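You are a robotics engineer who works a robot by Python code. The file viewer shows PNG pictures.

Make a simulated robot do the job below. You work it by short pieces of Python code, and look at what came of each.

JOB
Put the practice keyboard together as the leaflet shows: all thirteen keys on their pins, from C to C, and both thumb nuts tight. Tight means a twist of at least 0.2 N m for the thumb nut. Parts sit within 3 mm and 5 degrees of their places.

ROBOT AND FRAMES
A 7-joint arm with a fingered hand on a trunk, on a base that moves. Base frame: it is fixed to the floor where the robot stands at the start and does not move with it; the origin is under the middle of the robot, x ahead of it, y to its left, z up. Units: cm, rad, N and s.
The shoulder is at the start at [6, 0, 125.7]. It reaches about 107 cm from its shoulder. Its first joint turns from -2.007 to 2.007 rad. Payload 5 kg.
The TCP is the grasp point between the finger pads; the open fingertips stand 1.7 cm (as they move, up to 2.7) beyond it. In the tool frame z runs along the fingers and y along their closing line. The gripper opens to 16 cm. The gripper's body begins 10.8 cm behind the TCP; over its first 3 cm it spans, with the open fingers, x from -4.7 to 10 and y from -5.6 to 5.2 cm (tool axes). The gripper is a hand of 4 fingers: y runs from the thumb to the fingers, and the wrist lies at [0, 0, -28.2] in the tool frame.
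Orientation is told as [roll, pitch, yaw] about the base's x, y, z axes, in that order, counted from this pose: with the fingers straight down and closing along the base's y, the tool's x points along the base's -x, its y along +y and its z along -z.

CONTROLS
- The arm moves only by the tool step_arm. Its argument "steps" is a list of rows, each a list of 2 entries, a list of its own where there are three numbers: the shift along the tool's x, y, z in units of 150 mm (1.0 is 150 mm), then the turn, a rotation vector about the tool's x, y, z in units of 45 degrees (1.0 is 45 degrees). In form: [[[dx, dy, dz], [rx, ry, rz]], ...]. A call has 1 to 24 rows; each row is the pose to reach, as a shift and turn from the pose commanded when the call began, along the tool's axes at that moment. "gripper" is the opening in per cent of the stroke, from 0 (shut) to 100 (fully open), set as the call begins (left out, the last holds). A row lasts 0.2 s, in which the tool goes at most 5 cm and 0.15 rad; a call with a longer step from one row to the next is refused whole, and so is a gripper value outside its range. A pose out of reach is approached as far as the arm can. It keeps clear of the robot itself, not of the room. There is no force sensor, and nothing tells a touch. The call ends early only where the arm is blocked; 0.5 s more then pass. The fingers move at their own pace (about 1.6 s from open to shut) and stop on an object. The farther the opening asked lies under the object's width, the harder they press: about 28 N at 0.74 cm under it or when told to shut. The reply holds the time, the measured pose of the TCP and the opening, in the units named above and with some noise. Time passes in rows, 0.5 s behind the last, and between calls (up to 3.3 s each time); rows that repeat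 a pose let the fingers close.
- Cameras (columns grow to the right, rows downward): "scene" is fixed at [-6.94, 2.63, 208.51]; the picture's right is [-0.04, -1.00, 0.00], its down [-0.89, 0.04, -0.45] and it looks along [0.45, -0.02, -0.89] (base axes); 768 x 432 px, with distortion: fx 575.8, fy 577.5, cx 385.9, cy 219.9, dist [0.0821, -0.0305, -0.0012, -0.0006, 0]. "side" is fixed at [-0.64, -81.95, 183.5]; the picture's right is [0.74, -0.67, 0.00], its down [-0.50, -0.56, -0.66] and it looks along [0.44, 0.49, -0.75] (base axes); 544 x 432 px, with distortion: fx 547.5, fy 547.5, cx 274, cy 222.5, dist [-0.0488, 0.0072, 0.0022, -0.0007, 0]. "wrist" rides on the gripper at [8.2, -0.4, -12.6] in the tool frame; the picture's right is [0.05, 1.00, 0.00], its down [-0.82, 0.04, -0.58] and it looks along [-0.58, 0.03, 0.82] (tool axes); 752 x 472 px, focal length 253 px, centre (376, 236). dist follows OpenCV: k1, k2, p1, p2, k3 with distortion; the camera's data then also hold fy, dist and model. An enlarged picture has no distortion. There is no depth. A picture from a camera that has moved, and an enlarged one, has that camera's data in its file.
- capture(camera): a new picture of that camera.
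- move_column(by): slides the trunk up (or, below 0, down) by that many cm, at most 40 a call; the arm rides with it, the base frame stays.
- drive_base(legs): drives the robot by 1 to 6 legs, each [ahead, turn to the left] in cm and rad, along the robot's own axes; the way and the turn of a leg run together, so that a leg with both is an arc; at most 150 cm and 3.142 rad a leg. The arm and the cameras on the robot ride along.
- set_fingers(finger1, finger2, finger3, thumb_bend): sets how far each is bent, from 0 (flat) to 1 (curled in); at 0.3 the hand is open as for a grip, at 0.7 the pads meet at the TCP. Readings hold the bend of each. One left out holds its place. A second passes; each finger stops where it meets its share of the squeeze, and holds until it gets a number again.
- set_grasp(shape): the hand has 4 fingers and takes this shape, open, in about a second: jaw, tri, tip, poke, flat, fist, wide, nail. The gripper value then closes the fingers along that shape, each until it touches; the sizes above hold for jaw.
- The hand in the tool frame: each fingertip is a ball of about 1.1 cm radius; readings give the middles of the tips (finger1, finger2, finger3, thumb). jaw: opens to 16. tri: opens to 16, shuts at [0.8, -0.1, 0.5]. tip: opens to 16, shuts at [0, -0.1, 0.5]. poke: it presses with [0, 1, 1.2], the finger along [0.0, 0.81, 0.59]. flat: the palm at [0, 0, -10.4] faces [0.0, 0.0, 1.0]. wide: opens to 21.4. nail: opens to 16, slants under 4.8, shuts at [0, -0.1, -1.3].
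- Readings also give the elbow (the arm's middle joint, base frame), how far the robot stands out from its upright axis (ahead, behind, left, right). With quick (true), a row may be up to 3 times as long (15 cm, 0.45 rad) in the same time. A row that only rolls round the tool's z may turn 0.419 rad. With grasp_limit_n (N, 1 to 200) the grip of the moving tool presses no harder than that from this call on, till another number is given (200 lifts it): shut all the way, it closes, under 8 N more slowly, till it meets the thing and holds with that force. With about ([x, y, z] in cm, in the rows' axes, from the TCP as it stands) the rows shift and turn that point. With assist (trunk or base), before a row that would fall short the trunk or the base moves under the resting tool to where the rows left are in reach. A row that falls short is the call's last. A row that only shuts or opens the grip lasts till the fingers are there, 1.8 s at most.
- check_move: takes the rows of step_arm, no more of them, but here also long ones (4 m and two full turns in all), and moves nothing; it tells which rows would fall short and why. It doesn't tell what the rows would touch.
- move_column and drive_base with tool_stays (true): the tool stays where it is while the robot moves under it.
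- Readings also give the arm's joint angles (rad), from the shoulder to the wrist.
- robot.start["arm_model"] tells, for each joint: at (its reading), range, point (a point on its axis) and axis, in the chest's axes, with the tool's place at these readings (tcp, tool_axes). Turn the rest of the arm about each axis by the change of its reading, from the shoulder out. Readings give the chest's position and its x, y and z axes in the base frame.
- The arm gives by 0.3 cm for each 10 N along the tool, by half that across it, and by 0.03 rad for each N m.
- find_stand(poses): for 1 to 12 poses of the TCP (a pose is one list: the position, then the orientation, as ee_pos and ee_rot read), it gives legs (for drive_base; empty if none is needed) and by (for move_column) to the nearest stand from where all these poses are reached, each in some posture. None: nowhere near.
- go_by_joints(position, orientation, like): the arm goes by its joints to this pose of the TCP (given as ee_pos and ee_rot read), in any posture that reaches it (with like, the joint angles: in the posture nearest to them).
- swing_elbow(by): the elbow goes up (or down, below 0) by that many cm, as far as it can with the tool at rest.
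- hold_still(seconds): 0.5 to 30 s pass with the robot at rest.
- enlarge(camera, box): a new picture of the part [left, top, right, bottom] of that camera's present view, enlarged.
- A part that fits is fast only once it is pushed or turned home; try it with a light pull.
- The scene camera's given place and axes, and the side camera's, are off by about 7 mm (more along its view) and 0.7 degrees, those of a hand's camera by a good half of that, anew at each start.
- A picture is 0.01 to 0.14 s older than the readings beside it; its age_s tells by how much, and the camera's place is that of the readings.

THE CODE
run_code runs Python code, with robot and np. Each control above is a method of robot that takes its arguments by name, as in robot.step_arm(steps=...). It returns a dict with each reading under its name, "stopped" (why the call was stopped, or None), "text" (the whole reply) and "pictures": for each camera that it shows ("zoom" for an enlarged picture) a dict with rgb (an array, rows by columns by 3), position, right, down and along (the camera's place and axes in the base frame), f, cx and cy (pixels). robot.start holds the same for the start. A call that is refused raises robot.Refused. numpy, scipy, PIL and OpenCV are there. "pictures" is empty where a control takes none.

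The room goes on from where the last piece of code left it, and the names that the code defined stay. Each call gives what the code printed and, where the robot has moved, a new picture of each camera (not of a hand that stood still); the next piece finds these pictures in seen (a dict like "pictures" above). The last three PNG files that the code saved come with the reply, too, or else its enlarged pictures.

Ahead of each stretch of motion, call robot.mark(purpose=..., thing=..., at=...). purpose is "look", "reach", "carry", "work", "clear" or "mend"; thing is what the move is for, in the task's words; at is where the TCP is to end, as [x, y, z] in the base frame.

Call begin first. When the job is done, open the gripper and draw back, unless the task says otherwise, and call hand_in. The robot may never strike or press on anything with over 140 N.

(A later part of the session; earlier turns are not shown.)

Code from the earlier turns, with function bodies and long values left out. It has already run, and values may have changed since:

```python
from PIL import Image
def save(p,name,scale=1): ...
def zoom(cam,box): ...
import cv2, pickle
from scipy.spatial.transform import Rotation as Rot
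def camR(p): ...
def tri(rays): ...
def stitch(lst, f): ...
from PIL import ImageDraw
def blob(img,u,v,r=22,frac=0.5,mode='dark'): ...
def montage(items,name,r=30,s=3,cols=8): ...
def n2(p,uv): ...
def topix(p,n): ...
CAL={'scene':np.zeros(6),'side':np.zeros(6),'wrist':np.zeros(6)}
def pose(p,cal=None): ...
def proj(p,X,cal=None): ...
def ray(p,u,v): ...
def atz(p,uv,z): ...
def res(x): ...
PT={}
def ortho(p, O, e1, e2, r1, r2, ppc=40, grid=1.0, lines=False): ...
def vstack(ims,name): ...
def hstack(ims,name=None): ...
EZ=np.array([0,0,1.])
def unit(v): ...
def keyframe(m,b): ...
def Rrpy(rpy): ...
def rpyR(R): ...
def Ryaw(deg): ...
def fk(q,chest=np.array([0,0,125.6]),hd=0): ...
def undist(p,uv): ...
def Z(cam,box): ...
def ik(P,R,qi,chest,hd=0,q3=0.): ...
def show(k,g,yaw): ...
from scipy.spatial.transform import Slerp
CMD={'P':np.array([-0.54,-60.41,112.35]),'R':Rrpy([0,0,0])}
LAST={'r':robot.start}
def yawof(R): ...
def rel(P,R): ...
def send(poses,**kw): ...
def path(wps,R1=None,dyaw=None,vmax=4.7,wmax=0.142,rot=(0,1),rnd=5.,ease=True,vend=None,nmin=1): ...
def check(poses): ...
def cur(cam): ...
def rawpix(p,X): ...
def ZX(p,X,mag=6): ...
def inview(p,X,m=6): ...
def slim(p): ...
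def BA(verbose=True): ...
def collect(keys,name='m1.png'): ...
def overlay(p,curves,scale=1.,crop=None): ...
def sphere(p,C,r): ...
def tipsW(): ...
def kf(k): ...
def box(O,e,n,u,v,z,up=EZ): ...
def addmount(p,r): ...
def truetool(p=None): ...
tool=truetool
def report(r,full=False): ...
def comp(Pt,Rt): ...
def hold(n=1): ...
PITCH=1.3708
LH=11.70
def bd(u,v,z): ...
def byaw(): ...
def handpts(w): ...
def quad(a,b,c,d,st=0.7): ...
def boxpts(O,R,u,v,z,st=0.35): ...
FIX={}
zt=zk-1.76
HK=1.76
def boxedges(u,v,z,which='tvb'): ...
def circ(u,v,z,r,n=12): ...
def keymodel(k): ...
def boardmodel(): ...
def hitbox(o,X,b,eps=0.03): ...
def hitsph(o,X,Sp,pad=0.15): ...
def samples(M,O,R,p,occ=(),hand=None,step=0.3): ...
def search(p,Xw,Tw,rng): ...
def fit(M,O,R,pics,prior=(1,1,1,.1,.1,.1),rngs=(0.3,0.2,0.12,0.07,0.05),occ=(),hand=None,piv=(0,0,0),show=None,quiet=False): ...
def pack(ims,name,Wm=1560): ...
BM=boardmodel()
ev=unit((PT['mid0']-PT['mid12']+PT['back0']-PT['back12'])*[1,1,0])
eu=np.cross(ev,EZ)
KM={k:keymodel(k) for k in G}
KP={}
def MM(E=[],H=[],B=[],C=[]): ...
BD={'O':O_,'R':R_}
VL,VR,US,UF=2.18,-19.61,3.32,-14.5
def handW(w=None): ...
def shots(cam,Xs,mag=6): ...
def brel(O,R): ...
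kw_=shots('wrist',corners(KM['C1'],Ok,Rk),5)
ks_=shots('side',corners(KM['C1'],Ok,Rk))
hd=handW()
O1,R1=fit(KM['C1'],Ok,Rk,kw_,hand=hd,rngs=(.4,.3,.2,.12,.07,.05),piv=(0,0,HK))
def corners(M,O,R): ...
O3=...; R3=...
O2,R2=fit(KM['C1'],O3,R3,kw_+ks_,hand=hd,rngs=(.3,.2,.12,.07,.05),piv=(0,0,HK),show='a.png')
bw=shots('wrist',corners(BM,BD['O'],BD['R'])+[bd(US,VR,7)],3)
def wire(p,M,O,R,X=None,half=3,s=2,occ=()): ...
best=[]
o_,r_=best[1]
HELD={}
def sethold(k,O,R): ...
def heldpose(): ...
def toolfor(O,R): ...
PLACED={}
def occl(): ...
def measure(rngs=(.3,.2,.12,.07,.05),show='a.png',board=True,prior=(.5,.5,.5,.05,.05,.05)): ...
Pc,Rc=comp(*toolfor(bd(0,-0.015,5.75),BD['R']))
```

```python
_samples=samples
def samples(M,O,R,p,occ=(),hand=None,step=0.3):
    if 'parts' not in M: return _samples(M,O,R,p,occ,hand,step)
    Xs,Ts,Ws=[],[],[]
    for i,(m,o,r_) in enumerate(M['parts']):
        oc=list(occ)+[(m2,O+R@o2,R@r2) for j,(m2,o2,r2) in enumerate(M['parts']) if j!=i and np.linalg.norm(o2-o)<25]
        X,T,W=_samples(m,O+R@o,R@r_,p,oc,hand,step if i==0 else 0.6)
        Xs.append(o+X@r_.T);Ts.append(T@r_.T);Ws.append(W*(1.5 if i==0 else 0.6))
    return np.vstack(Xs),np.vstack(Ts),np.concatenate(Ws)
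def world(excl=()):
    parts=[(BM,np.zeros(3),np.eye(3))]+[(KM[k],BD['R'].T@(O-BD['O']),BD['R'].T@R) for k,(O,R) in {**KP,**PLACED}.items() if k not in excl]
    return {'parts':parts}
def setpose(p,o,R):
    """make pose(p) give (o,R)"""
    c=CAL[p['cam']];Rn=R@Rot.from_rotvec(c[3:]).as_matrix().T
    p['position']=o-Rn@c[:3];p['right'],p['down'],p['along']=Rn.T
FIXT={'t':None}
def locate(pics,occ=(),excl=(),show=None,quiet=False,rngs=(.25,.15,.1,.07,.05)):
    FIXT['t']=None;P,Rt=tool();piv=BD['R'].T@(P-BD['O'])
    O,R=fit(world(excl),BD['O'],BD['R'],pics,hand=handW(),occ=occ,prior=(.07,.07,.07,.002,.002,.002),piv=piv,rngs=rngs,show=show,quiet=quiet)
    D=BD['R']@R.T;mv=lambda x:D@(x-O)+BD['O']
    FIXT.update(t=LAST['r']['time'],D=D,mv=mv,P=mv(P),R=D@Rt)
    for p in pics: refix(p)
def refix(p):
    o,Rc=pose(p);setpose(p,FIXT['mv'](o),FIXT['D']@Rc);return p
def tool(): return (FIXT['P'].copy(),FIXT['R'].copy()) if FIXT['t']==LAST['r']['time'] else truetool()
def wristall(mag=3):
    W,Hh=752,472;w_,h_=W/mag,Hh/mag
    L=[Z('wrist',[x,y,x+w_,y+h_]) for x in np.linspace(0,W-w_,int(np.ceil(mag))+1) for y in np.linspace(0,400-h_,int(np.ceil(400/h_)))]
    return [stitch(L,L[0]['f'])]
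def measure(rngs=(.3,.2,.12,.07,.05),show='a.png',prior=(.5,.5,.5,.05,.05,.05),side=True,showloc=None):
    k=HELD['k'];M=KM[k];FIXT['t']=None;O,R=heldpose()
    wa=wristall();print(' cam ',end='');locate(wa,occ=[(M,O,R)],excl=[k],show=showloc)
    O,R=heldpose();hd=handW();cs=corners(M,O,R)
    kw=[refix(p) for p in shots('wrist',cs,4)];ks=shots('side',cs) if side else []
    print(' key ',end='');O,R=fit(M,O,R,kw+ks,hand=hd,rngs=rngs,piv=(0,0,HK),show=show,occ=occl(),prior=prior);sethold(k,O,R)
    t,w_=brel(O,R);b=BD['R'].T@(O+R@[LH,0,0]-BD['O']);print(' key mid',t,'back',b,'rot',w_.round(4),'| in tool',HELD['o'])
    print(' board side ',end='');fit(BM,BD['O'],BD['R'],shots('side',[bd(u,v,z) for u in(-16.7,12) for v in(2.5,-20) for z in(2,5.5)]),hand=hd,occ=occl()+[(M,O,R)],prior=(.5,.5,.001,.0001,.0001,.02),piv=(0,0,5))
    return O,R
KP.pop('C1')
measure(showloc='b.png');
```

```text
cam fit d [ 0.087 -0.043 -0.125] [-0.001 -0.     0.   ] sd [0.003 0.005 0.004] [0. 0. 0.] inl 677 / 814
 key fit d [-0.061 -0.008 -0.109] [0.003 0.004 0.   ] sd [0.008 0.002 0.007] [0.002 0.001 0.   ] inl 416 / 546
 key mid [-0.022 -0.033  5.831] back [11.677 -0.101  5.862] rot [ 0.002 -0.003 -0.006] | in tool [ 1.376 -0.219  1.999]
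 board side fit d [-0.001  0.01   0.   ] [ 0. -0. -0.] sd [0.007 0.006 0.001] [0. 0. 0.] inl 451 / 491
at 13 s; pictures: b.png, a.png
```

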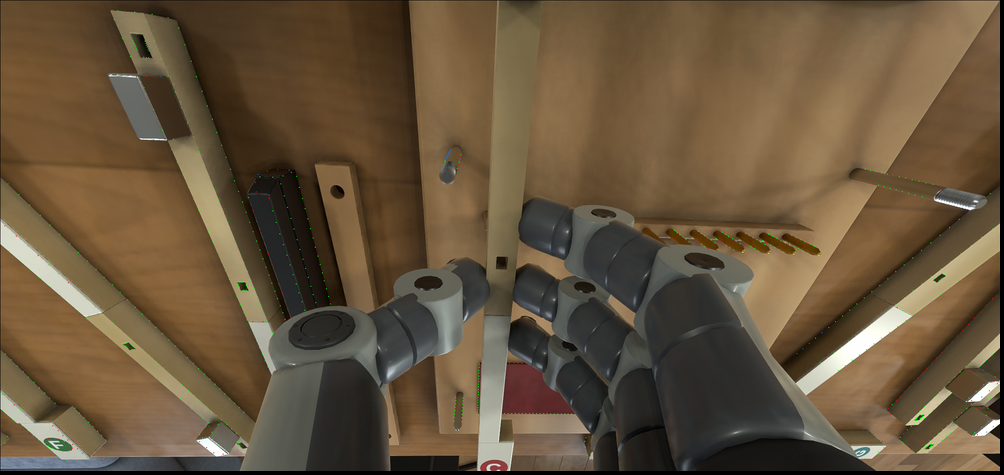

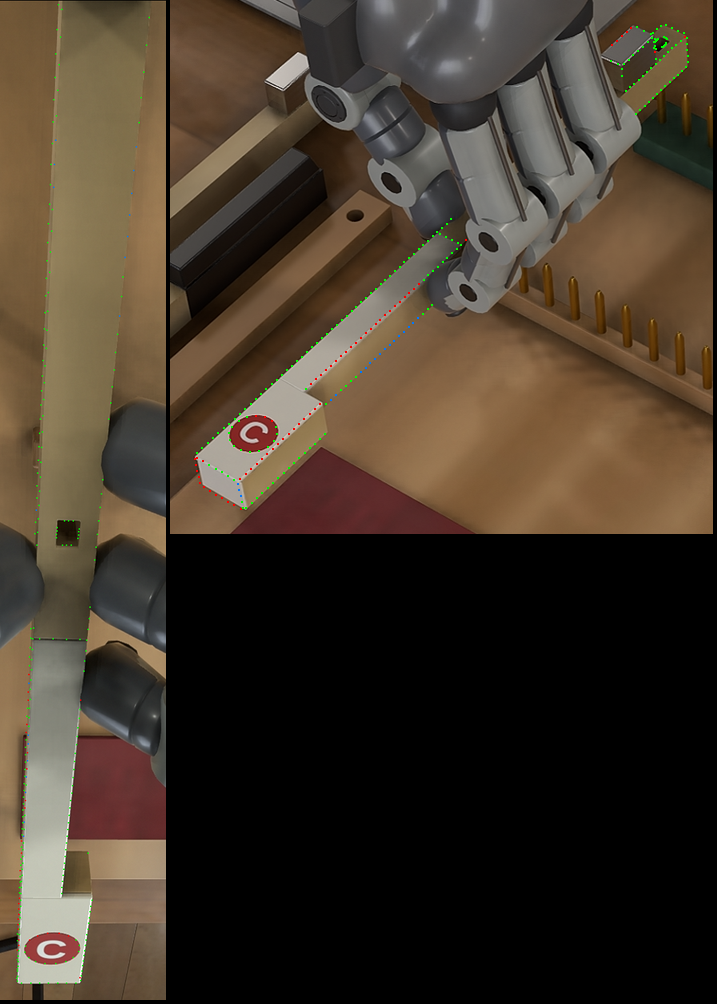

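```python
def keycmd(v,z,u=0.): return comp(*toolfor(bd(u,v,z),BD['R']))
ps=[keycmd(0,z) for z in(5.7,5.5,5.2,4.9,4.55)]
r=send(ps)
measure();
```

```text
t 13.9 stop None pos [53.19 -2.11 86.41] err [ 0.06 -0.07 -0.12] roterr [-0.004  0.005 -0.001] open 0.76 q [ 0.22  0.79  0.23  2.03 -0.73  0.42  1.75] chest 125.77
  tips [[3.02, 1.39, 0.64], [-0.03, 1.21, 0.71], [-2.99, 1.3, 0.59], [0.01, -1.78, 0.44]]
 cam fit d [ 0.036 -0.114 -0.143] [-0.001  0.001  0.   ] sd [0.003 0.004 0.004] [0. 0. 0.] inl 643 / 778
 key fit d [-0.002 -0.013 -0.025] [ 0.     0.    -0.001] sd [0.008 0.002 0.007] [0.003 0.001 0.   ] inl 402 / 542
 key mid [0.049 0.023 4.62 ] back [11.749  0.042  4.611] rot [-0.007  0.001  0.002] | in tool [ 1.373 -0.208  2.024]
 board side fit d [-0.014 -0.003  0.   ] [ 0.    -0.     0.001] sd [0.007 0.006 0.001] [0. 0. 0.] inl 410 / 460
at 14 s; pictures: scene, wrist, side, a.png
```

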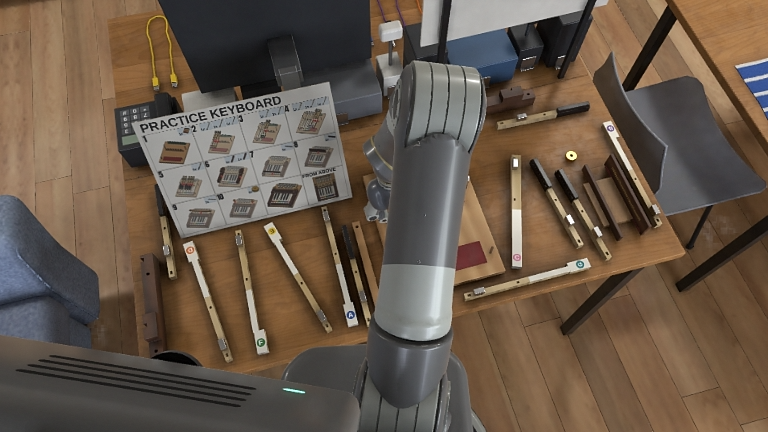

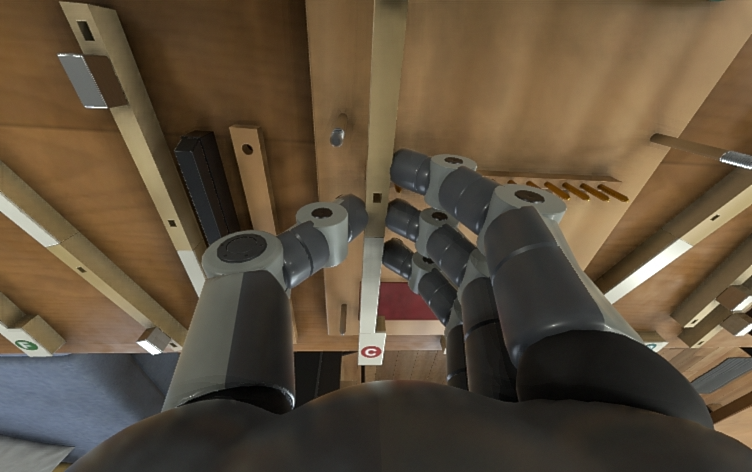

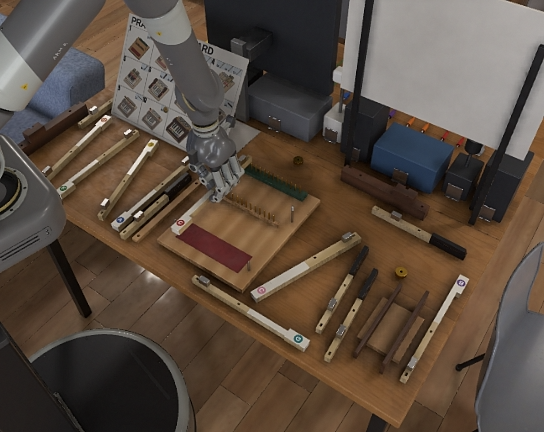

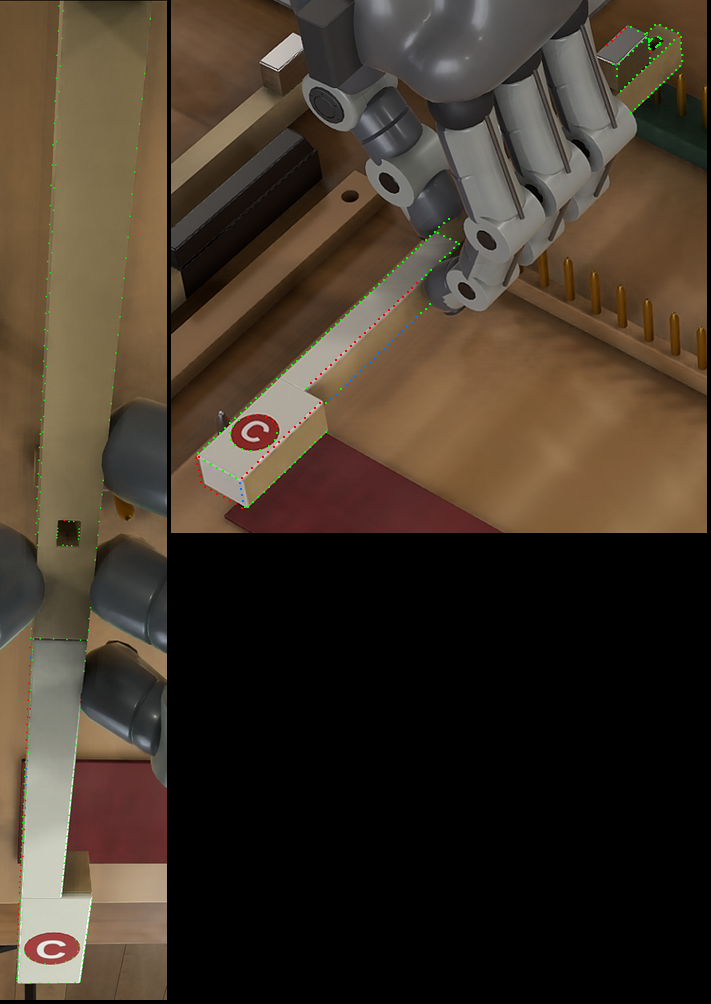

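```python
r=send([keycmd(0,z) for z in(4.2,3.8,3.45)])
robot.mark(purpose='clear',thing='low C key',at=list(CMD['P']+[0,0,6]))
r=send(hold(1),gripper=13)
def fitplaced(k,i,show='a.png'):
    O,R=bd(0,-PITCH*i,2.98),BD['R'];cs=corners(KM[k],O,R);wa=wristall();locate(wa,occ=[(KM[k],O,R)],excl=[k],quiet=True)
    O,R=fit(KM[k],O,R,[refix(p) for p in shots('wrist',cs,4)]+shots('side',cs),hand=handW(),occ=[o for kk,o in zip(PLACED,occl()) if kk!=k],rngs=(.3,.2,.12,.07,.05),piv=(0,0,HK),show=show,prior=(.2,.1,.5,.03,.03,.01))
    t,w_=brel(O,R);print('placed',k,t-[0,-PITCH*i,0],w_);PLACED[k]=(O,R);KP.pop(k,None)
fitplaced('C1',0)
hstack([overlay(Z('side',[0,120,150,330]),[]),overlay(Z('scene',[260,300,520,432]),[])],'b.png')
```

```text
t 15.0 stop None pos [53.11 -2.11 85.31] err [ 0.02 -0.02 -0.05] roterr [-0.002  0.003  0.001] open 0.76 q [ 0.22  0.82  0.22  2.02 -0.73  0.4   1.76] chest 125.77
  tips [[3.02, 1.39, 0.64], [-0.03, 1.21, 0.71], [-2.99, 1.3, 0.59], [0.01, -1.78, 0.44]]
t 16.1 stop None pos [53.1  -2.12 85.31] err [ 0.02 -0.03 -0.05] roterr [-0.002  0.002  0.001] open 1.98 q [ 0.22  0.82  0.22  2.02 -0.73  0.4   1.76] chest 125.77
  tips [[3.05, 2.08, 0.72], [-0.01, 2.05, 0.69], [-2.97, 2.1, 0.7], [0.03, -2.42, 0.47]]
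fit d [-0.023  0.015  0.007] [ 0.004 -0.     0.003] sd [0.007 0.002 0.007] [0.002 0.001 0.   ] inl 449 / 566
placed C1 [-0.022  0.022  2.987] [ 0.004 -0.     0.003]
at 16 s; pictures: scene, wrist, side, a.png, b.png
```

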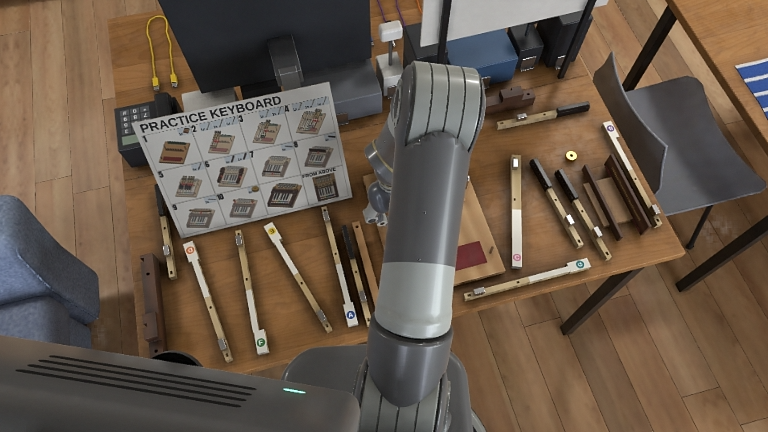

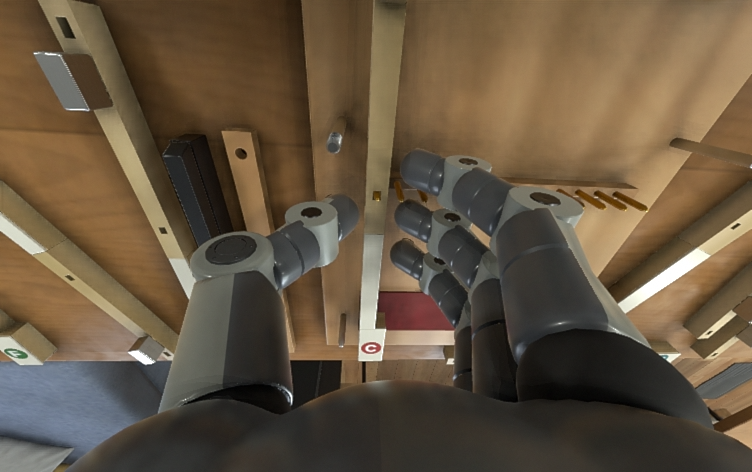

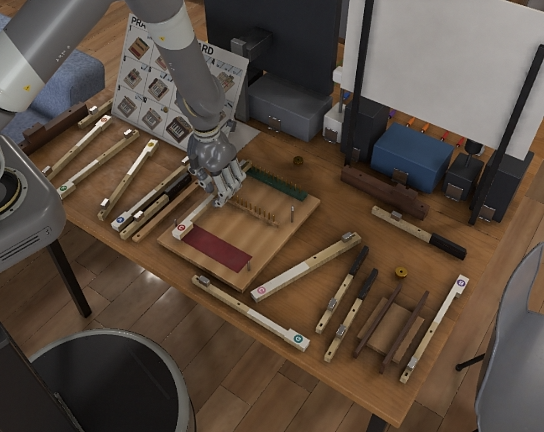

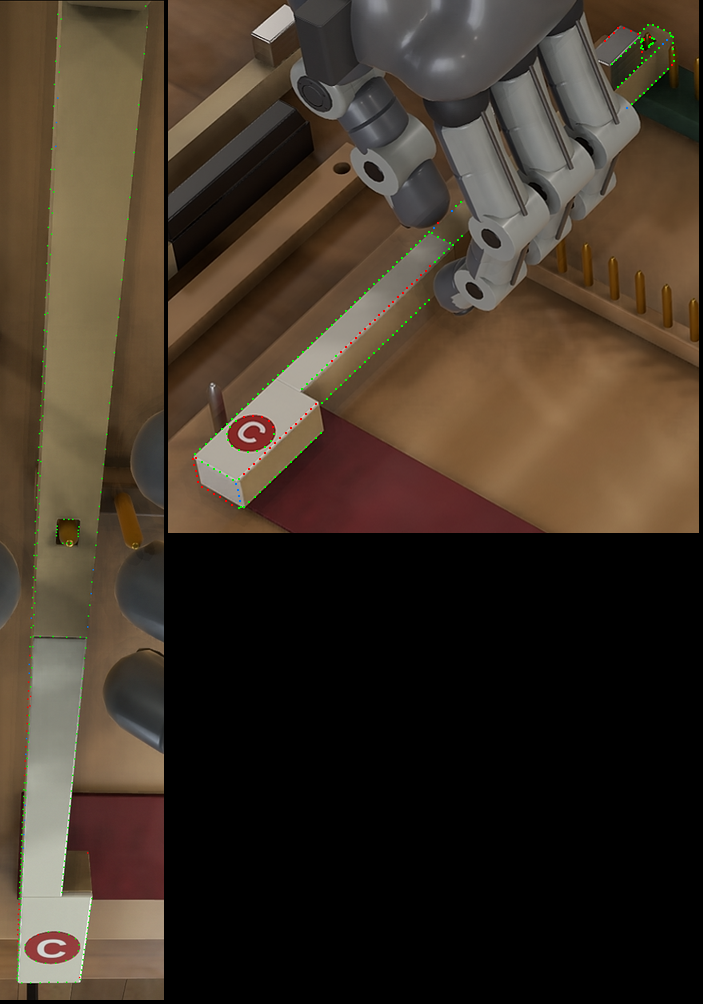

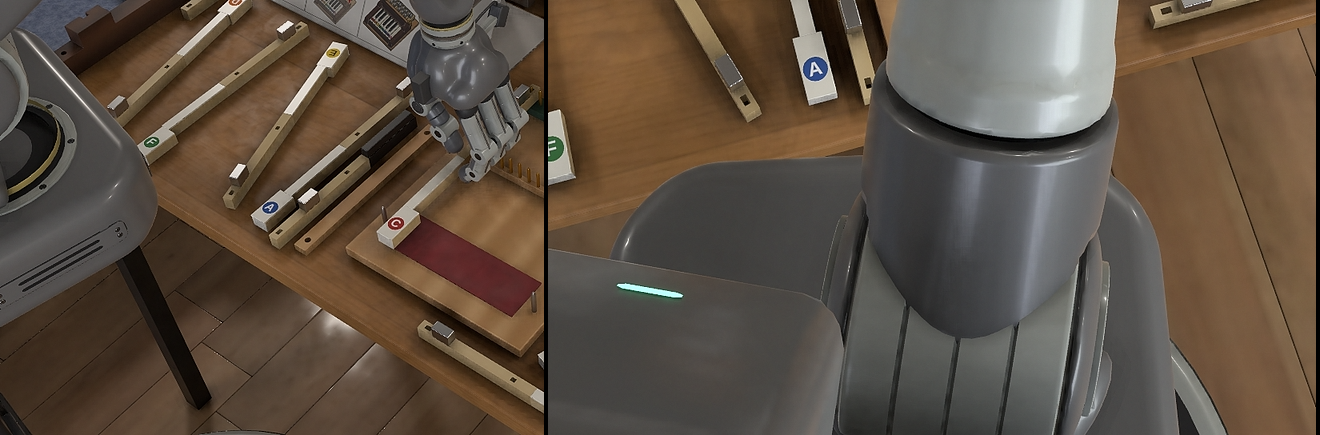

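```python
from scipy.spatial import cKDTree
FL=np.diag([1.,-1,-1]);print('hold rot',Rot.from_matrix(FL@HELD['R'].T).as_rotvec())
DR=float(Rot.from_matrix(FL@HELD['R'].T).as_rotvec()[0])
def tb(u,v,z): return u*eu+v*ev+z*EZ
OTH={}
def segpts(a,b,st=0.3): return np.linspace(a,b,int(np.linalg.norm(np.array(b)-a)/st)+2)
def obstacles(excl=()):
    D={'leaflet':quad(FIX['leafBL'],FIX['leafBR'],FIX['leafTR'],FIX['leafTL'],.5)}
    ul=FIX['legfoot']@eu;vl=FIX['legfoot']@ev
    D['wb']=np.vstack([quad(tb(ul,vl+7,104),tb(ul,vl-45,104),tb(ul,vl-45,150),tb(ul,vl+7,150),1.),segpts(tb(ul-.7,vl,80),tb(ul-.7,vl,150)),segpts(tb(ul-.7,vl-37,80),tb(ul-.7,vl-37,150)),quad(tb(ul+2.5,vl+60,80),tb(ul+2.5,vl-45,80),tb(ul+2.5,vl-45,100),tb(ul+2.5,vl+60,100),1.)])
    c=np.array(LAST['r']['chest position']);Rz=np.array(LAST['r']['chest axes']).T
    D['mount']=boxpts(c,Rz,(-10,17),(-14,19),(-23,-9),1.5)
    D['board']=np.vstack([boxpts(BD['O'],BD['R'],*b,st=.5) for b in BM['B']])
    D['pins']=np.vstack([segpts(bd(*c_,3),bd(*c_,5.5)) for c_,_,_ in BM['C'][:26]]+[segpts(bd(UF,v,2),bd(UF,v,5.2)) for v in(VL,VR)])
    D['studs']=np.vstack([segpts(bd(US+.28*np.cos(t),v+.28*np.sin(t),2),bd(US+.28*np.cos(t),v+.28*np.sin(t),7.6)) for v in(VL,VR) for t in np.arange(8)*np.pi/4])
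    for k,(O,R) in {**KP,**PLACED,**OTH}.items(): D[k]=np.vstack([boxpts(O,R,*b,st=.25) for b in KM[k]['B']])
    return {k:v for k,v in D.items() if k not in excl}
def clear(poses,w,held=None,excl=(),thr=1.0,skip=0):
    D=obstacles(tuple(excl)+((held,) if held else()));names=np.concatenate([[k]*len(v) for k,v in D.items()]);tr=cKDTree(np.vstack(list(D.values())))
    h=handpts(w);nh=len(h)
    if held:
        X=np.vstack([boxpts(HELD['o'],HELD['R'],*b,st=.8) for b in KM[held]['B']]);h=np.vstack([h,np.c_[X,np.zeros(len(X))]])
    ps=[(CMD['P'],CMD['R'])]+list(poses);out={}
    for i in range(1+skip,len(ps)):
        sl=Slerp([0,1],Rot.from_matrix([ps[i-1][1],ps[i][1]]))
        for t in(.25,.5,.75,1):
            X=ps[i-1][0]*(1-t)+ps[i][0]*t+h[:,:3]@sl(t).as_matrix().T;d,j=tr.query(X);d=d-h[:,3]
            for m in np.nonzero(d<thr)[0]:
                key=(str(names[j[m]]),'hand' if m<nh else 'held')
                if key not in out or d[m]<out[key][0]:out[key]=(round(float(d[m]),2),i)
    print('clearance',out);return min([v[0] for v in out.values()]+[thr])
# rough models of the other parts, for clearance only
def frame2(a,b,z=None):
    e=unit((b-a)*[1,1,0]);O=a*[1,1,0]+(zt if z is None else z)*EZ;return O,np.array([e,np.cross(EZ,e),EZ]).T
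KM['rail']=MM(B=[((-1.2,23.0),(-.95,.95),(0,1.0))]);OTH['rail']=frame2(PT['r2'],PT['r1'])
def graspose(O,R,u,flip=True,z=1.87,v=0.):
    Rt=R@(FL if flip else np.diag([-1.,1,-1]))@Rot.from_rotvec([DR,0,0]).as_matrix()
    return O+R@np.array([u,v,z])+Rt[:,1]*0.1,Rt
def flat(O,R):
    e=unit(R[:,0]*[1,1,0]);return O*[1,1,0]+zt*EZ,np.array([e,np.cross(EZ,e),EZ]).T
def fixedcheck(k,show=None):
    O,R=KP[k];cs=corners(KM[k],O,R);print(k,'fixed cams',end=' ')
    return fit(KM[k],O,R,shots('scene',cs)+shots('side',cs),hand=handW(),prior=(1,1,.01,.005,.001,.1),rngs=(.3,.15,.1,.07),show=show)
fixedcheck('D');
g,Rg=graspose(*flat(*KP['D']),1.55)
ps=path([CMD['P']+[0,0,7.5],g+[0,0,11],g+[0,0,5]],Rg,dyaw=190,rot=(.1,.9),rnd=4)
clear(ps,2.4);print(check(ps))
```

```text
hold rot [-0.044  0.01  -0.009]
D fixed cams fit d [ 0.001  0.001 -0.014] [-0.  0. -0.] sd [0.007 0.004 0.006] [0.002 0.001 0.   ] inl 738 / 812
clearance {('pins', 'hand'): (0.32, 1), ('C1', 'hand'): (0.56, 1)}
28 rows; would fall short: row 22, 23, 24 (row 22: the arm would meet the robot's body; short by 0.6 cm and 0.873 rad; another posture of the arm reaches the last pose; with assist the robot looks for a place from which the rows are in reach)
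fingertips at the last pose, as now bent (base frame): [[29.3, 40.4, 86.1], [32.0, 41.6, 86.1], [34.8, 42.8, 86.1], [33.8, 37.4, 86.2]]
False
at 16 s; pictures: scene, wrist, side, 340_zoom.png, 342_zoom.png, 343_zoom.png
```

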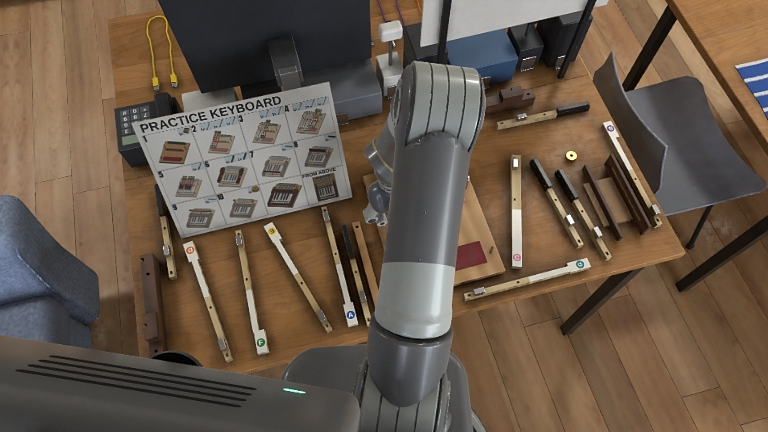

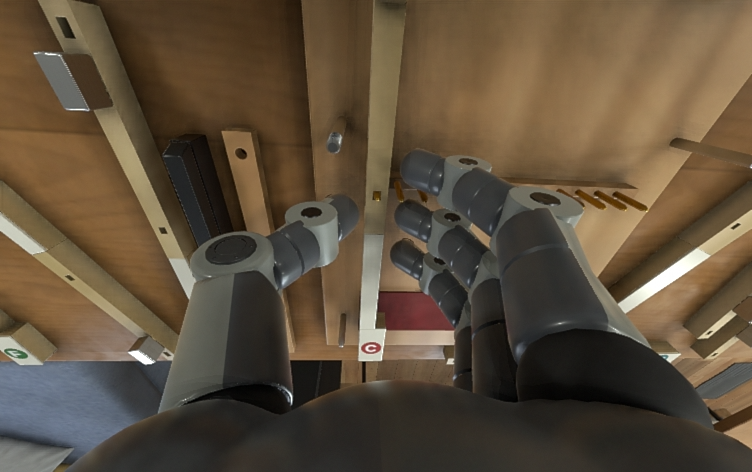

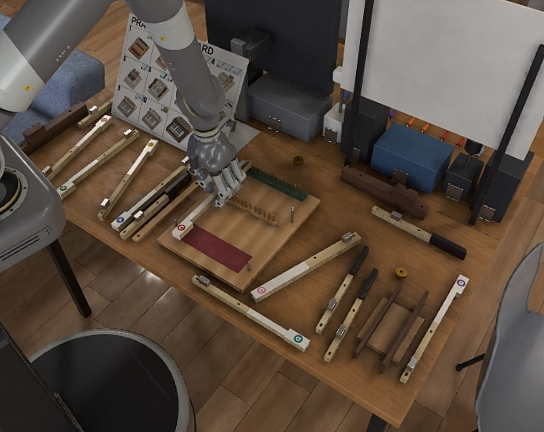

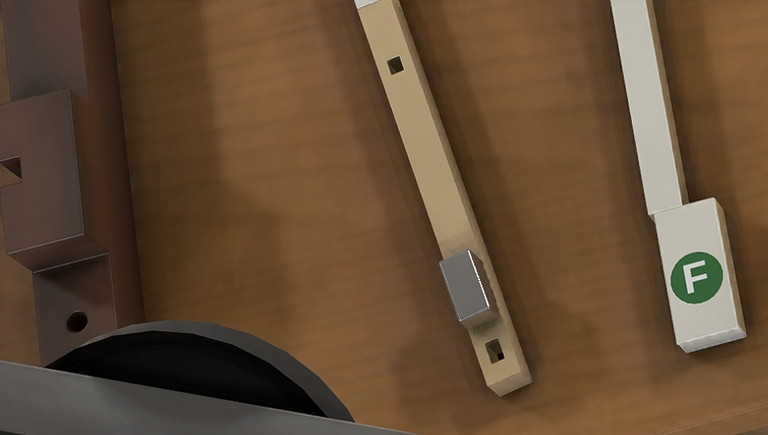

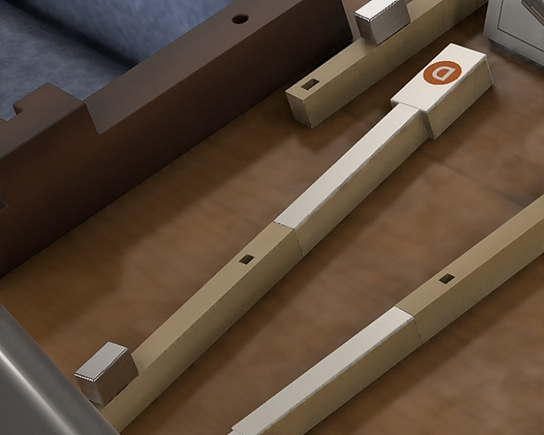

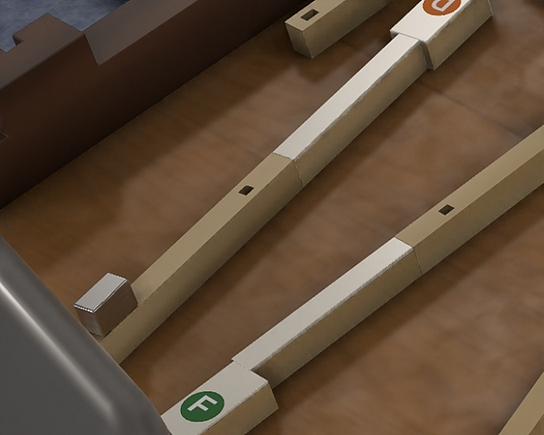

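```python
def chk(ps):
    idx=np.unique(np.round(np.linspace(0,len(ps)-1,min(24,len(ps)))).astype(int))
    return robot.check_move(steps=[rel(*ps[i]) for i in idx])['text'].split('\n')[0]
print(LAST['r']['elbow'])
for name,wps,Rr,dy,rot in [('cw',[CMD['P']+[0,0,7.5],g+[0,0,11],g+[0,0,5]],Rg,-170,(.1,.9)),
  ('ccw early',[CMD['P']+[0,0,7.5],g+[0,0,11],g+[0,0,5]],Rg,190,(.1,.5)),
  ('ccw late',[CMD['P']+[0,0,7.5],g+[0,0,11],g+[0,0,5]],Rg,190,(.6,.95)),
  ('ccw far',[CMD['P']+[0,0,7.5],[50,30,93],g+[0,0,11],g+[0,0,5]],Rg,190,(.1,.9)),
  ('noturn',[CMD['P']+[0,0,7.5],g+[0,0,11],g+[0,0,5],g],graspose(*flat(*KP['D']),1.55,flip=False)[1],10,(.1,.9))]:
    print(name,chk(path(wps,Rr,dyaw=dy,rot=rot,rnd=4)))
Image.new('RGB',(8,8)).save('dummy.png')
```

```text
[36.33, -5.92, 148.72]
cw would fall short: row 19, 20, 21, 22, 23, 24 (row 19: the arm would meet the robot's body; short by 1.5 cm and 0.105 rad; another posture of the arm reaches the last pose; with assist the robot looks for a place from which the rows are in reach)
ccw early would fall short: row 20, 21, 22, 23, 24 (row 20: the arm would meet the robot's body; short by 1.7 cm and 0.0 rad; another posture of the arm reaches the last pose; with assist the robot looks for a place from which the rows are in reach)
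ccw late would fall short: row 23, 24 (row 23: the arm would meet the robot's body; short by 0.4 cm and 0.873 rad; another posture of the arm reaches the last pose; with assist the robot looks for a place from which the rows are in reach)
ccw far would fall short: row 22, 23, 24 (row 22: the arm would meet the robot's body; short by 0.6 cm and 0.855 rad; another posture of the arm reaches the last pose; with assist the robot looks for a place from which the rows are in reach)
noturn every row is in reach
at 16 s; pictures: scene, wrist, side, dummy.png
```

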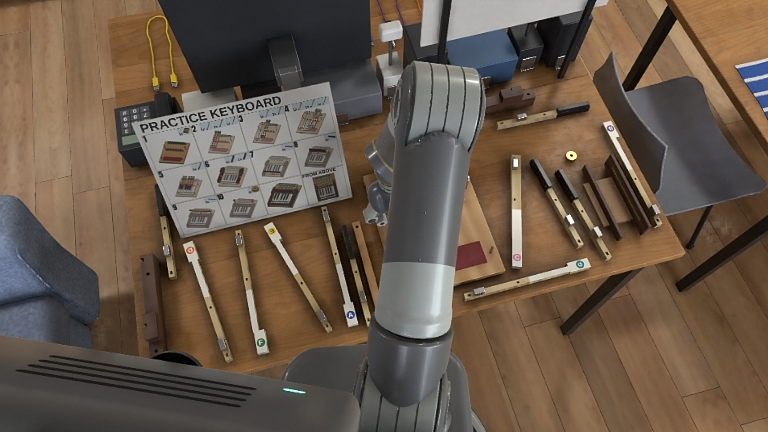

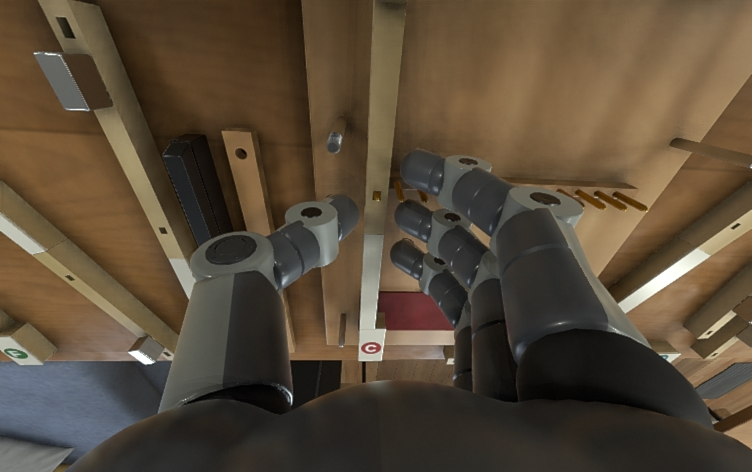

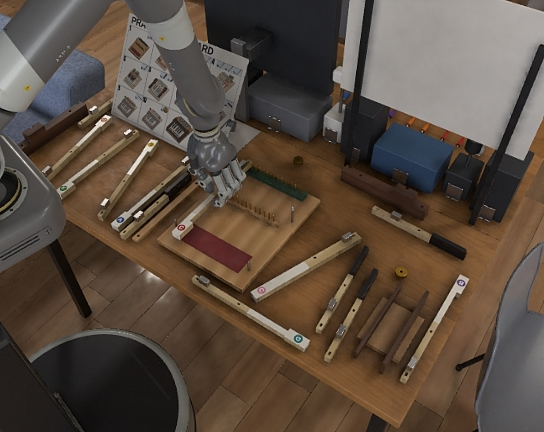

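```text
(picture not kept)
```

```python
def approach(k,u,flip,dyaw,thing,up=7.5,hover=4.5,grip=15,rot=(.1,.9),via=(),z=1.87,top=11,v=0.):
    g,Rg=graspose(*flat(*KP[k]),u,flip,z,v)
    ps=path([CMD['P']+[0,0,up],*via,g+[0,0,top],g+[0,0,hover]],Rg,dyaw=dyaw,rot=rot,rnd=4)
    c=clear(ps+[(g,Rg)],grip*.16,excl=[k]);t=chk(ps+[(g,Rg)]);print(len(ps),t)
    if c<-0.05 or 'every row' not in t: raise RuntimeError('not clear')
    robot.mark(purpose='reach',thing=thing,at=list(g));send(ps,gripper=grip)
    GR.update(k=k,u=u,flip=flip,z=z,v=v,thing=thing);return look(k)
GR={}
def look(k,show='a.png',rngs=(.35,.2,.12,.07,.05)):
    FIXT['t']=None;wa=wristall();print(' cam ',end='');locate(wa,excl=[k],occ=[(KM[k],*KP[k])]);O,R=KP[k];cs=corners(KM[k],O,R)
    print(' key ',end='');KP[k]=fit(KM[k],O,R,[refix(p) for p in shots('wrist',cs,3)],hand=handW(),prior=(.5,.5,.02,.003,.002,.05),rngs=rngs,show=show)
    P,Rt=tool();print(' true-cmd',P-CMD['P'],Rot.from_matrix(Rt@CMD['R'].T).as_rotvec().round(4))
approach('D',-1.55,False,10,'D key')
```

```text
clearance {('pins', 'hand'): (0.32, 1), ('C1', 'hand'): (0.57, 1)}
14 every row is in reach
t 19.4 stop None pos [35.8  40.79 86.1 ] err [-0.03  0.1  -0.19] roterr [-0.004 -0.001  0.001] open 2.23 q [-0.7   0.87  0.31  1.88 -0.74  0.6   2.46] chest 125.74
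  tips [[3.04, 2.33, 0.68], [-0.03, 2.28, 0.67], [-3.01, 2.3, 0.68], [-0.01, -2.51, 0.35]]
 cam fit d [ 0.03  -0.095  0.021] [-0.001 -0.002  0.   ] sd [0.007 0.009 0.016] [0.    0.001 0.   ] inl 340 / 398
 key fit d [-0.015 -0.003  0.017] [-0.004  0.     0.   ] sd [0.014 0.003 0.018] [0.002 0.002 0.   ] inl 245 / 295
 true-cmd [-0.077  0.182 -0.208] [-0.004  0.001  0.001]
at 19 s; pictures: scene, wrist, side, a.png
```

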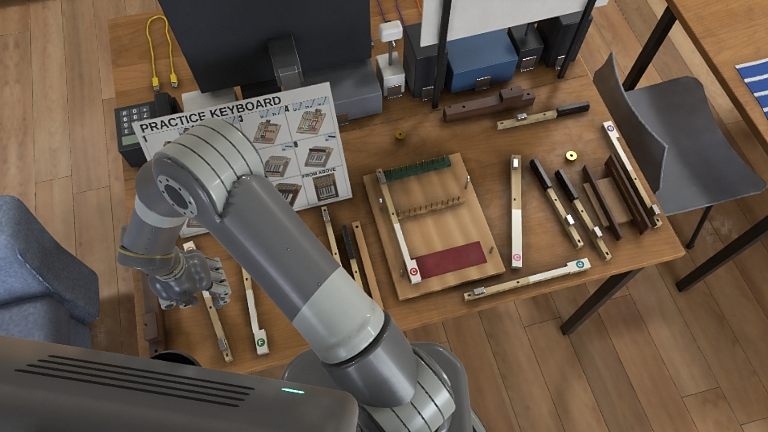

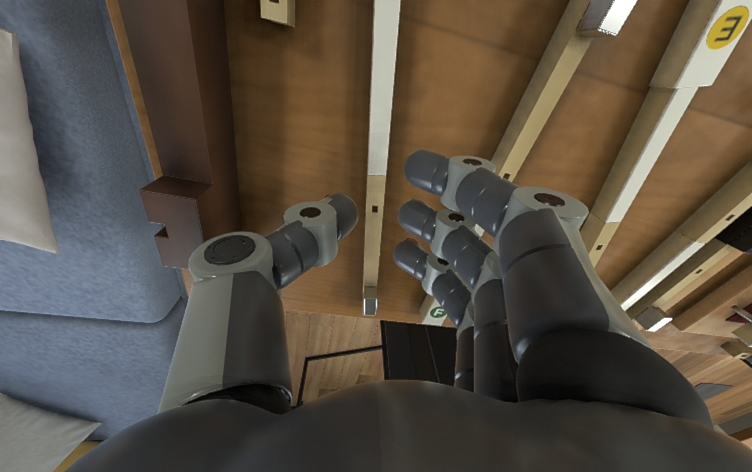

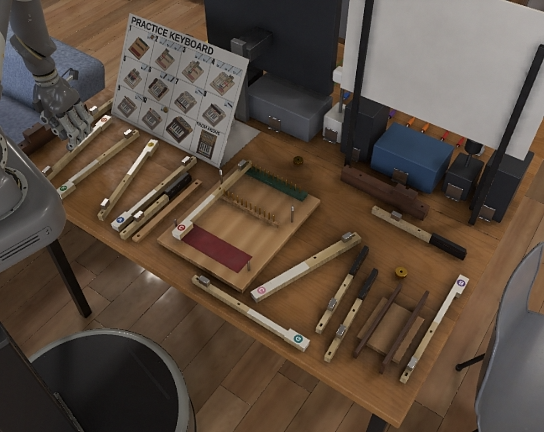

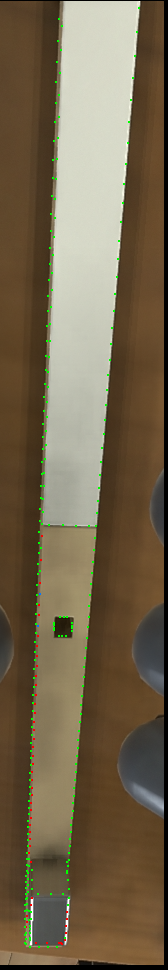

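```python
def grasp(N=15):
    k=GR['k'];O,R=flat(*KP[k]);g,Rg=graspose(O,R,GR['u'],GR['flip'],GR['z'],GR['v']);Pc,Rc=comp(g,Rg)
    send(path([Pc],Rc,rot=(0,.5)));send(hold(1),gripper=0,grasp_limit_n=N)
    FIXT['t']=None;wa=wristall();print(' cam ',end='');locate(wa,excl=[k],occ=[(KM[k],O,R)]);cs=corners(KM[k],O,R)
    print(' key ',end='');O2,R2=fit(KM[k],O,R,[refix(p) for p in shots('wrist',cs,3)],hand=handW(),prior=(.2,.3,.03,.02,.003,.03),rngs=(.3,.2,.12,.07,.05),show='a.png')
    sethold(k,O2,R2);KP.pop(k);print(' in tool',HELD['o'],Rot.from_matrix((FL if GR['flip'] else np.diag([-1.,1,-1]))@HELD['R'].T).as_rotvec(),'true-cmd',tool()[0]-CMD['P'])
def carrypath(i,dyaw,via=(),rot=(.2,.8),up=9.5,zh=6.5,top=9.5,rnd=4):
    g,Rg=toolfor(bd(0,-PITCH*i,zh),BD['R']);pre=g+[0,0,top-zh]
    ps=path([CMD['P']+[0,0,up],*via,pre,g],Rg,dyaw=dyaw,rot=rot,rnd=rnd)
    c=clear(ps,1.26,held=HELD['k'],thr=1.5);t=chk(ps);print(len(ps),t);return ps,(c>0.2 and 'every row' in t)
def carry(ps,i):
    robot.mark(purpose='carry',thing=GR['thing'],at=list(toolfor(bd(0,-PITCH*i,4.6),BD['R'])[0]));send(ps)
grasp()
ps,ok=carrypath(2,170,via=[[44,8,91.5]],rot=(.15,.72))
```

```text
t 20.4 stop None pos [35.88 40.5  82.  ] err [-0.04 -0.02  0.01] roterr [0.004 0.001 0.002] open 2.25 q [-0.73  0.96  0.26  1.85 -0.75  0.51  2.51] chest 125.75
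  tips [[3.04, 2.33, 0.68], [-0.03, 2.28, 0.67], [-3.01, 2.3, 0.68], [-0.07, -2.36, 0.37]]
t 21.8 stop None pos [35.93 40.47 81.91] err [ 0.01 -0.06 -0.08] roterr [0.005 0.001 0.001] open 0.93 q [-0.73  0.96  0.26  1.85 -0.75  0.51  2.51] chest 125.73
  tips [[3.04, 1.25, 0.66], [-0.02, 1.33, 0.57], [-3.01, 1.4, 0.66], [-0.06, -1.76, 0.45]]
 cam fit d [-0.006 -0.057 -0.048] [-0.001  0.     0.001] sd [0.009 0.017 0.026] [0.001 0.001 0.001] inl 192 / 239
 key fit d [-0.018  0.096  0.026] [-0.027  0.    -0.007] sd [0.02  0.004 0.023] [0.003 0.002 0.   ] inl 220 / 264
 in tool [-1.545 -0.273  2.007] [-0.062  0.004 -0.007] true-cmd [ 0.005  0.    -0.035]
clearance {('pins', 'held'): (1.01, 29)}
29 every row is in reach
at 22 s; pictures: scene, wrist, side, a.png
```

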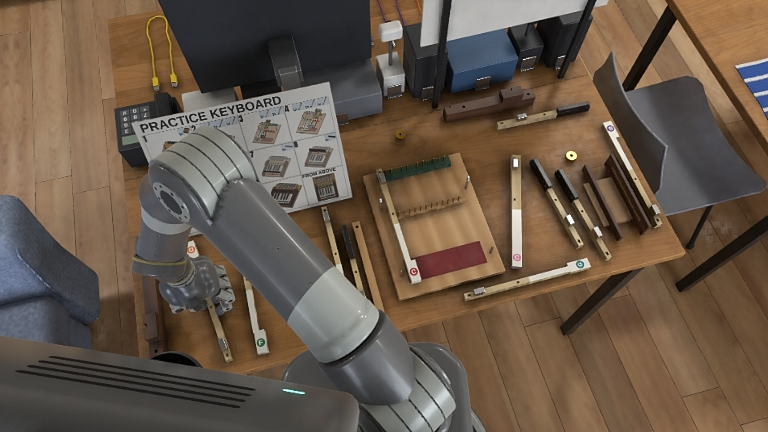

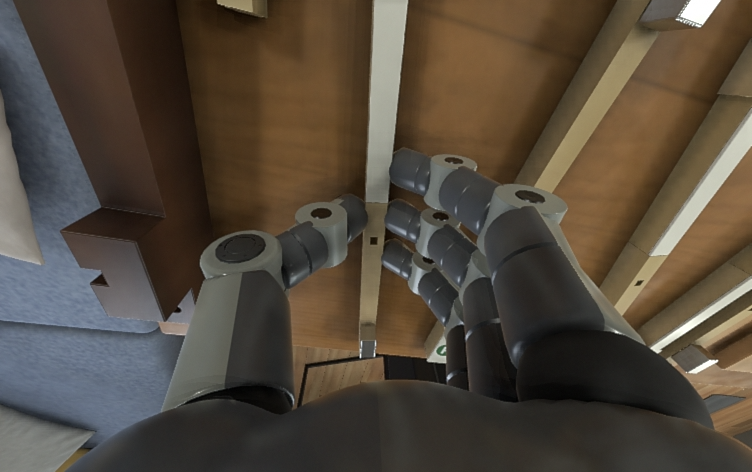

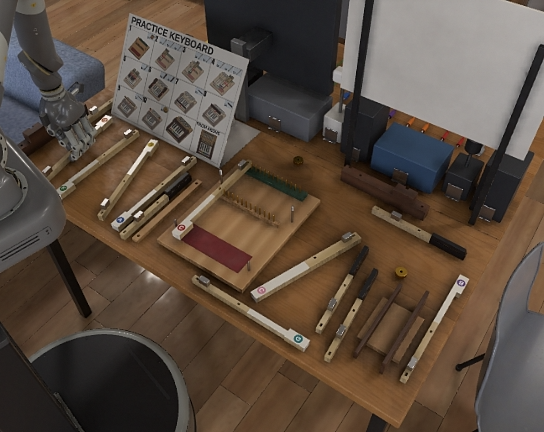

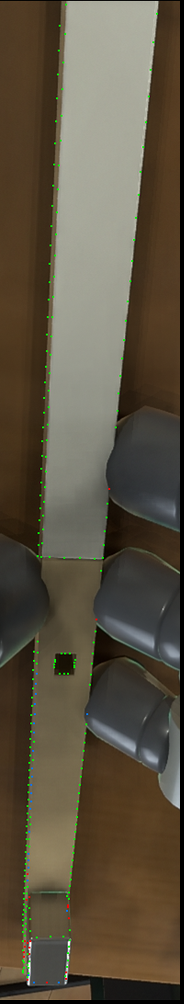

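```python
carry(ps,2)
measure(rngs=(.5,.4,.3,.2,.12,.07,.05));
```

```text
t 27.3 stop None pos [44.87  7.5  91.34] err [ 0.15  0.02 -0.15] roterr [-0.001 -0.001 -0.   ] open 0.84 q [ 0.58  0.78  0.81  2.27 -1.24  0.63 -0.86] chest 125.72
  tips [[2.99, 1.3, 0.73], [-0.02, 1.33, 0.57], [-3.01, 1.4, 0.66], [-0.06, -1.76, 0.45]]
t 28.7 stop None pos [53.56 -4.34 88.41] err [ 0.06  0.15 -0.03] roterr [ 0.001  0.002 -0.001] open 0.83 q [ 0.76  0.95  0.76  1.99 -1.2   0.77 -1.35] chest 125.74
  tips [[2.99, 1.3, 0.73], [-0.02, 1.33, 0.57], [-3.01, 1.4, 0.66], [-0.06, -1.76, 0.45]]
 cam fit d [0.01  0.018 0.009] [ 0.001 -0.002 -0.001] sd [0.004 0.004 0.004] [0. 0. 0.] inl 675 / 815
 key fit d [ 0.067  0.034 -0.087] [-0.008  0.005 -0.001] sd [0.009 0.003 0.008] [0.002 0.001 0.   ] inl 470 / 587
 key mid [ 0.131 -2.604  6.373] back [11.83  -2.617  6.282] rot [-0.008  0.008 -0.001] | in tool [-1.604 -0.26   2.095]
 board side fit d [-0.016 -0.003  0.   ] [ 0.    -0.     0.001] sd [0.008 0.006 0.001] [0. 0. 0.] inl 394 / 444
at 29 s; pictures: scene, wrist, side, a.png
```

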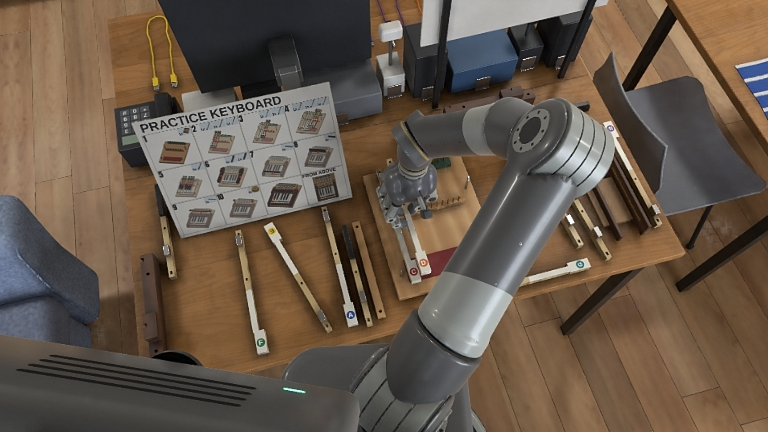

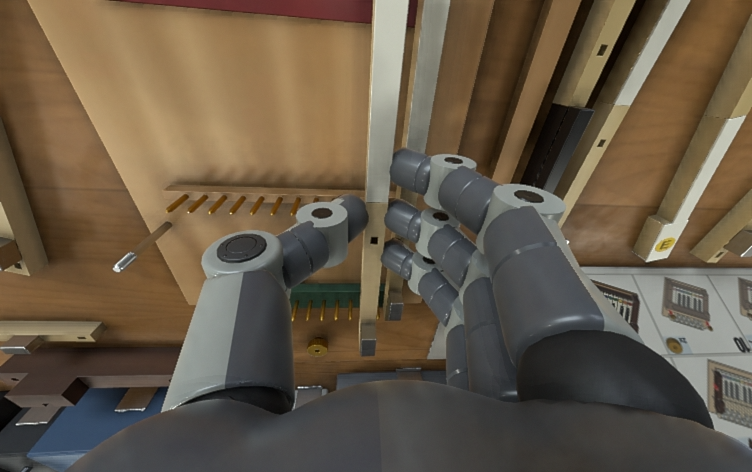

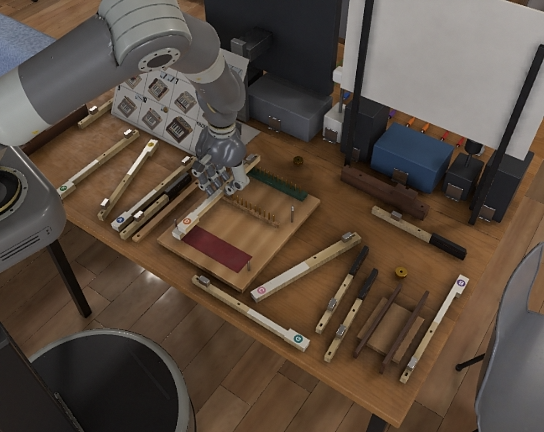

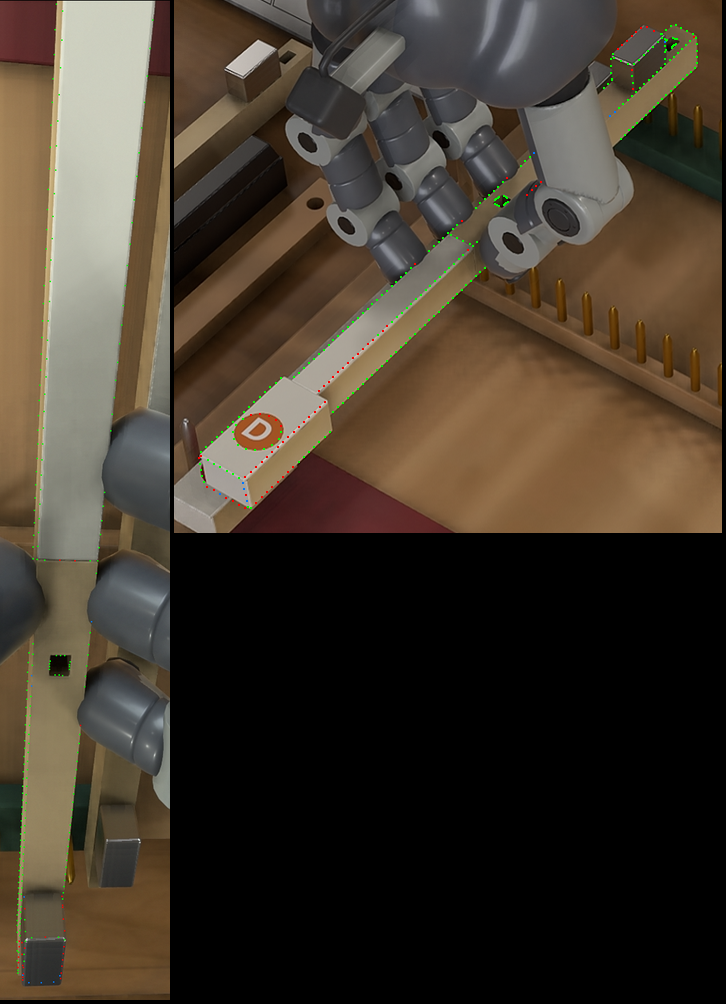

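```python
def insert(i,zend=4.55,dv=0.,du=0.):
    O,R=heldpose();z0=brel(O,R)[0][2];zs=[(z0+5.85)/2,5.8,5.6]+list(np.linspace(5.3,zend,3))
    ps=[keycmd(-PITCH*i+dv,z,du) for z in zs];clear(ps,1.26,excl=['pins',HELD['k']],thr=.5);send(ps)
    O,R=measure();t,w_=brel(O,R);b=BD['R'].T@(O+R@[LH,0,0]-BD['O'])
    ok=max(t[2],b[2])<zend+0.3 and abs(t[1]+PITCH*i)<.1 and abs(b[1]+PITCH*i)<.1;print('ON PINS' if ok else 'CHECK');return ok
insert(2)
```

```text
clearance {('C1', 'hand'): (0.39, 6)}
t 30.3 stop None pos [53.44 -4.56 86.48] err [ 0.04  0.12 -0.12] roterr [-0.002 -0.001  0.001] open 0.79 q [ 0.75  0.98  0.73  1.98 -1.22  0.72 -1.33] chest 125.74
  tips [[2.99, 1.3, 0.73], [-0.02, 1.33, 0.57], [-3.01, 1.4, 0.66], [-0.06, -1.76, 0.45]]
 cam fit d [ 0.02   0.067 -0.162] [-0.     0.     0.001] sd [0.003 0.004 0.005] [0. 0. 0.] inl 591 / 706
 key fit d [-0.022  0.022  0.02 ] [ 0.011 -0.     0.006] sd [0.01  0.003 0.009] [0.002 0.001 0.   ] inl 468 / 583
 key mid [-0.047 -2.784  4.654] back [11.653 -2.717  4.703] rot [ 0.009 -0.004  0.006] | in tool [-1.583 -0.217  2.078]
 board side fit d [-0.016 -0.004  0.   ] [ 0.    -0.     0.001] sd [0.008 0.006 0.001] [0. 0. 0.] inl 360 / 403
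ON PINS
at 30 s; pictures: scene, wrist, side, a.png
```

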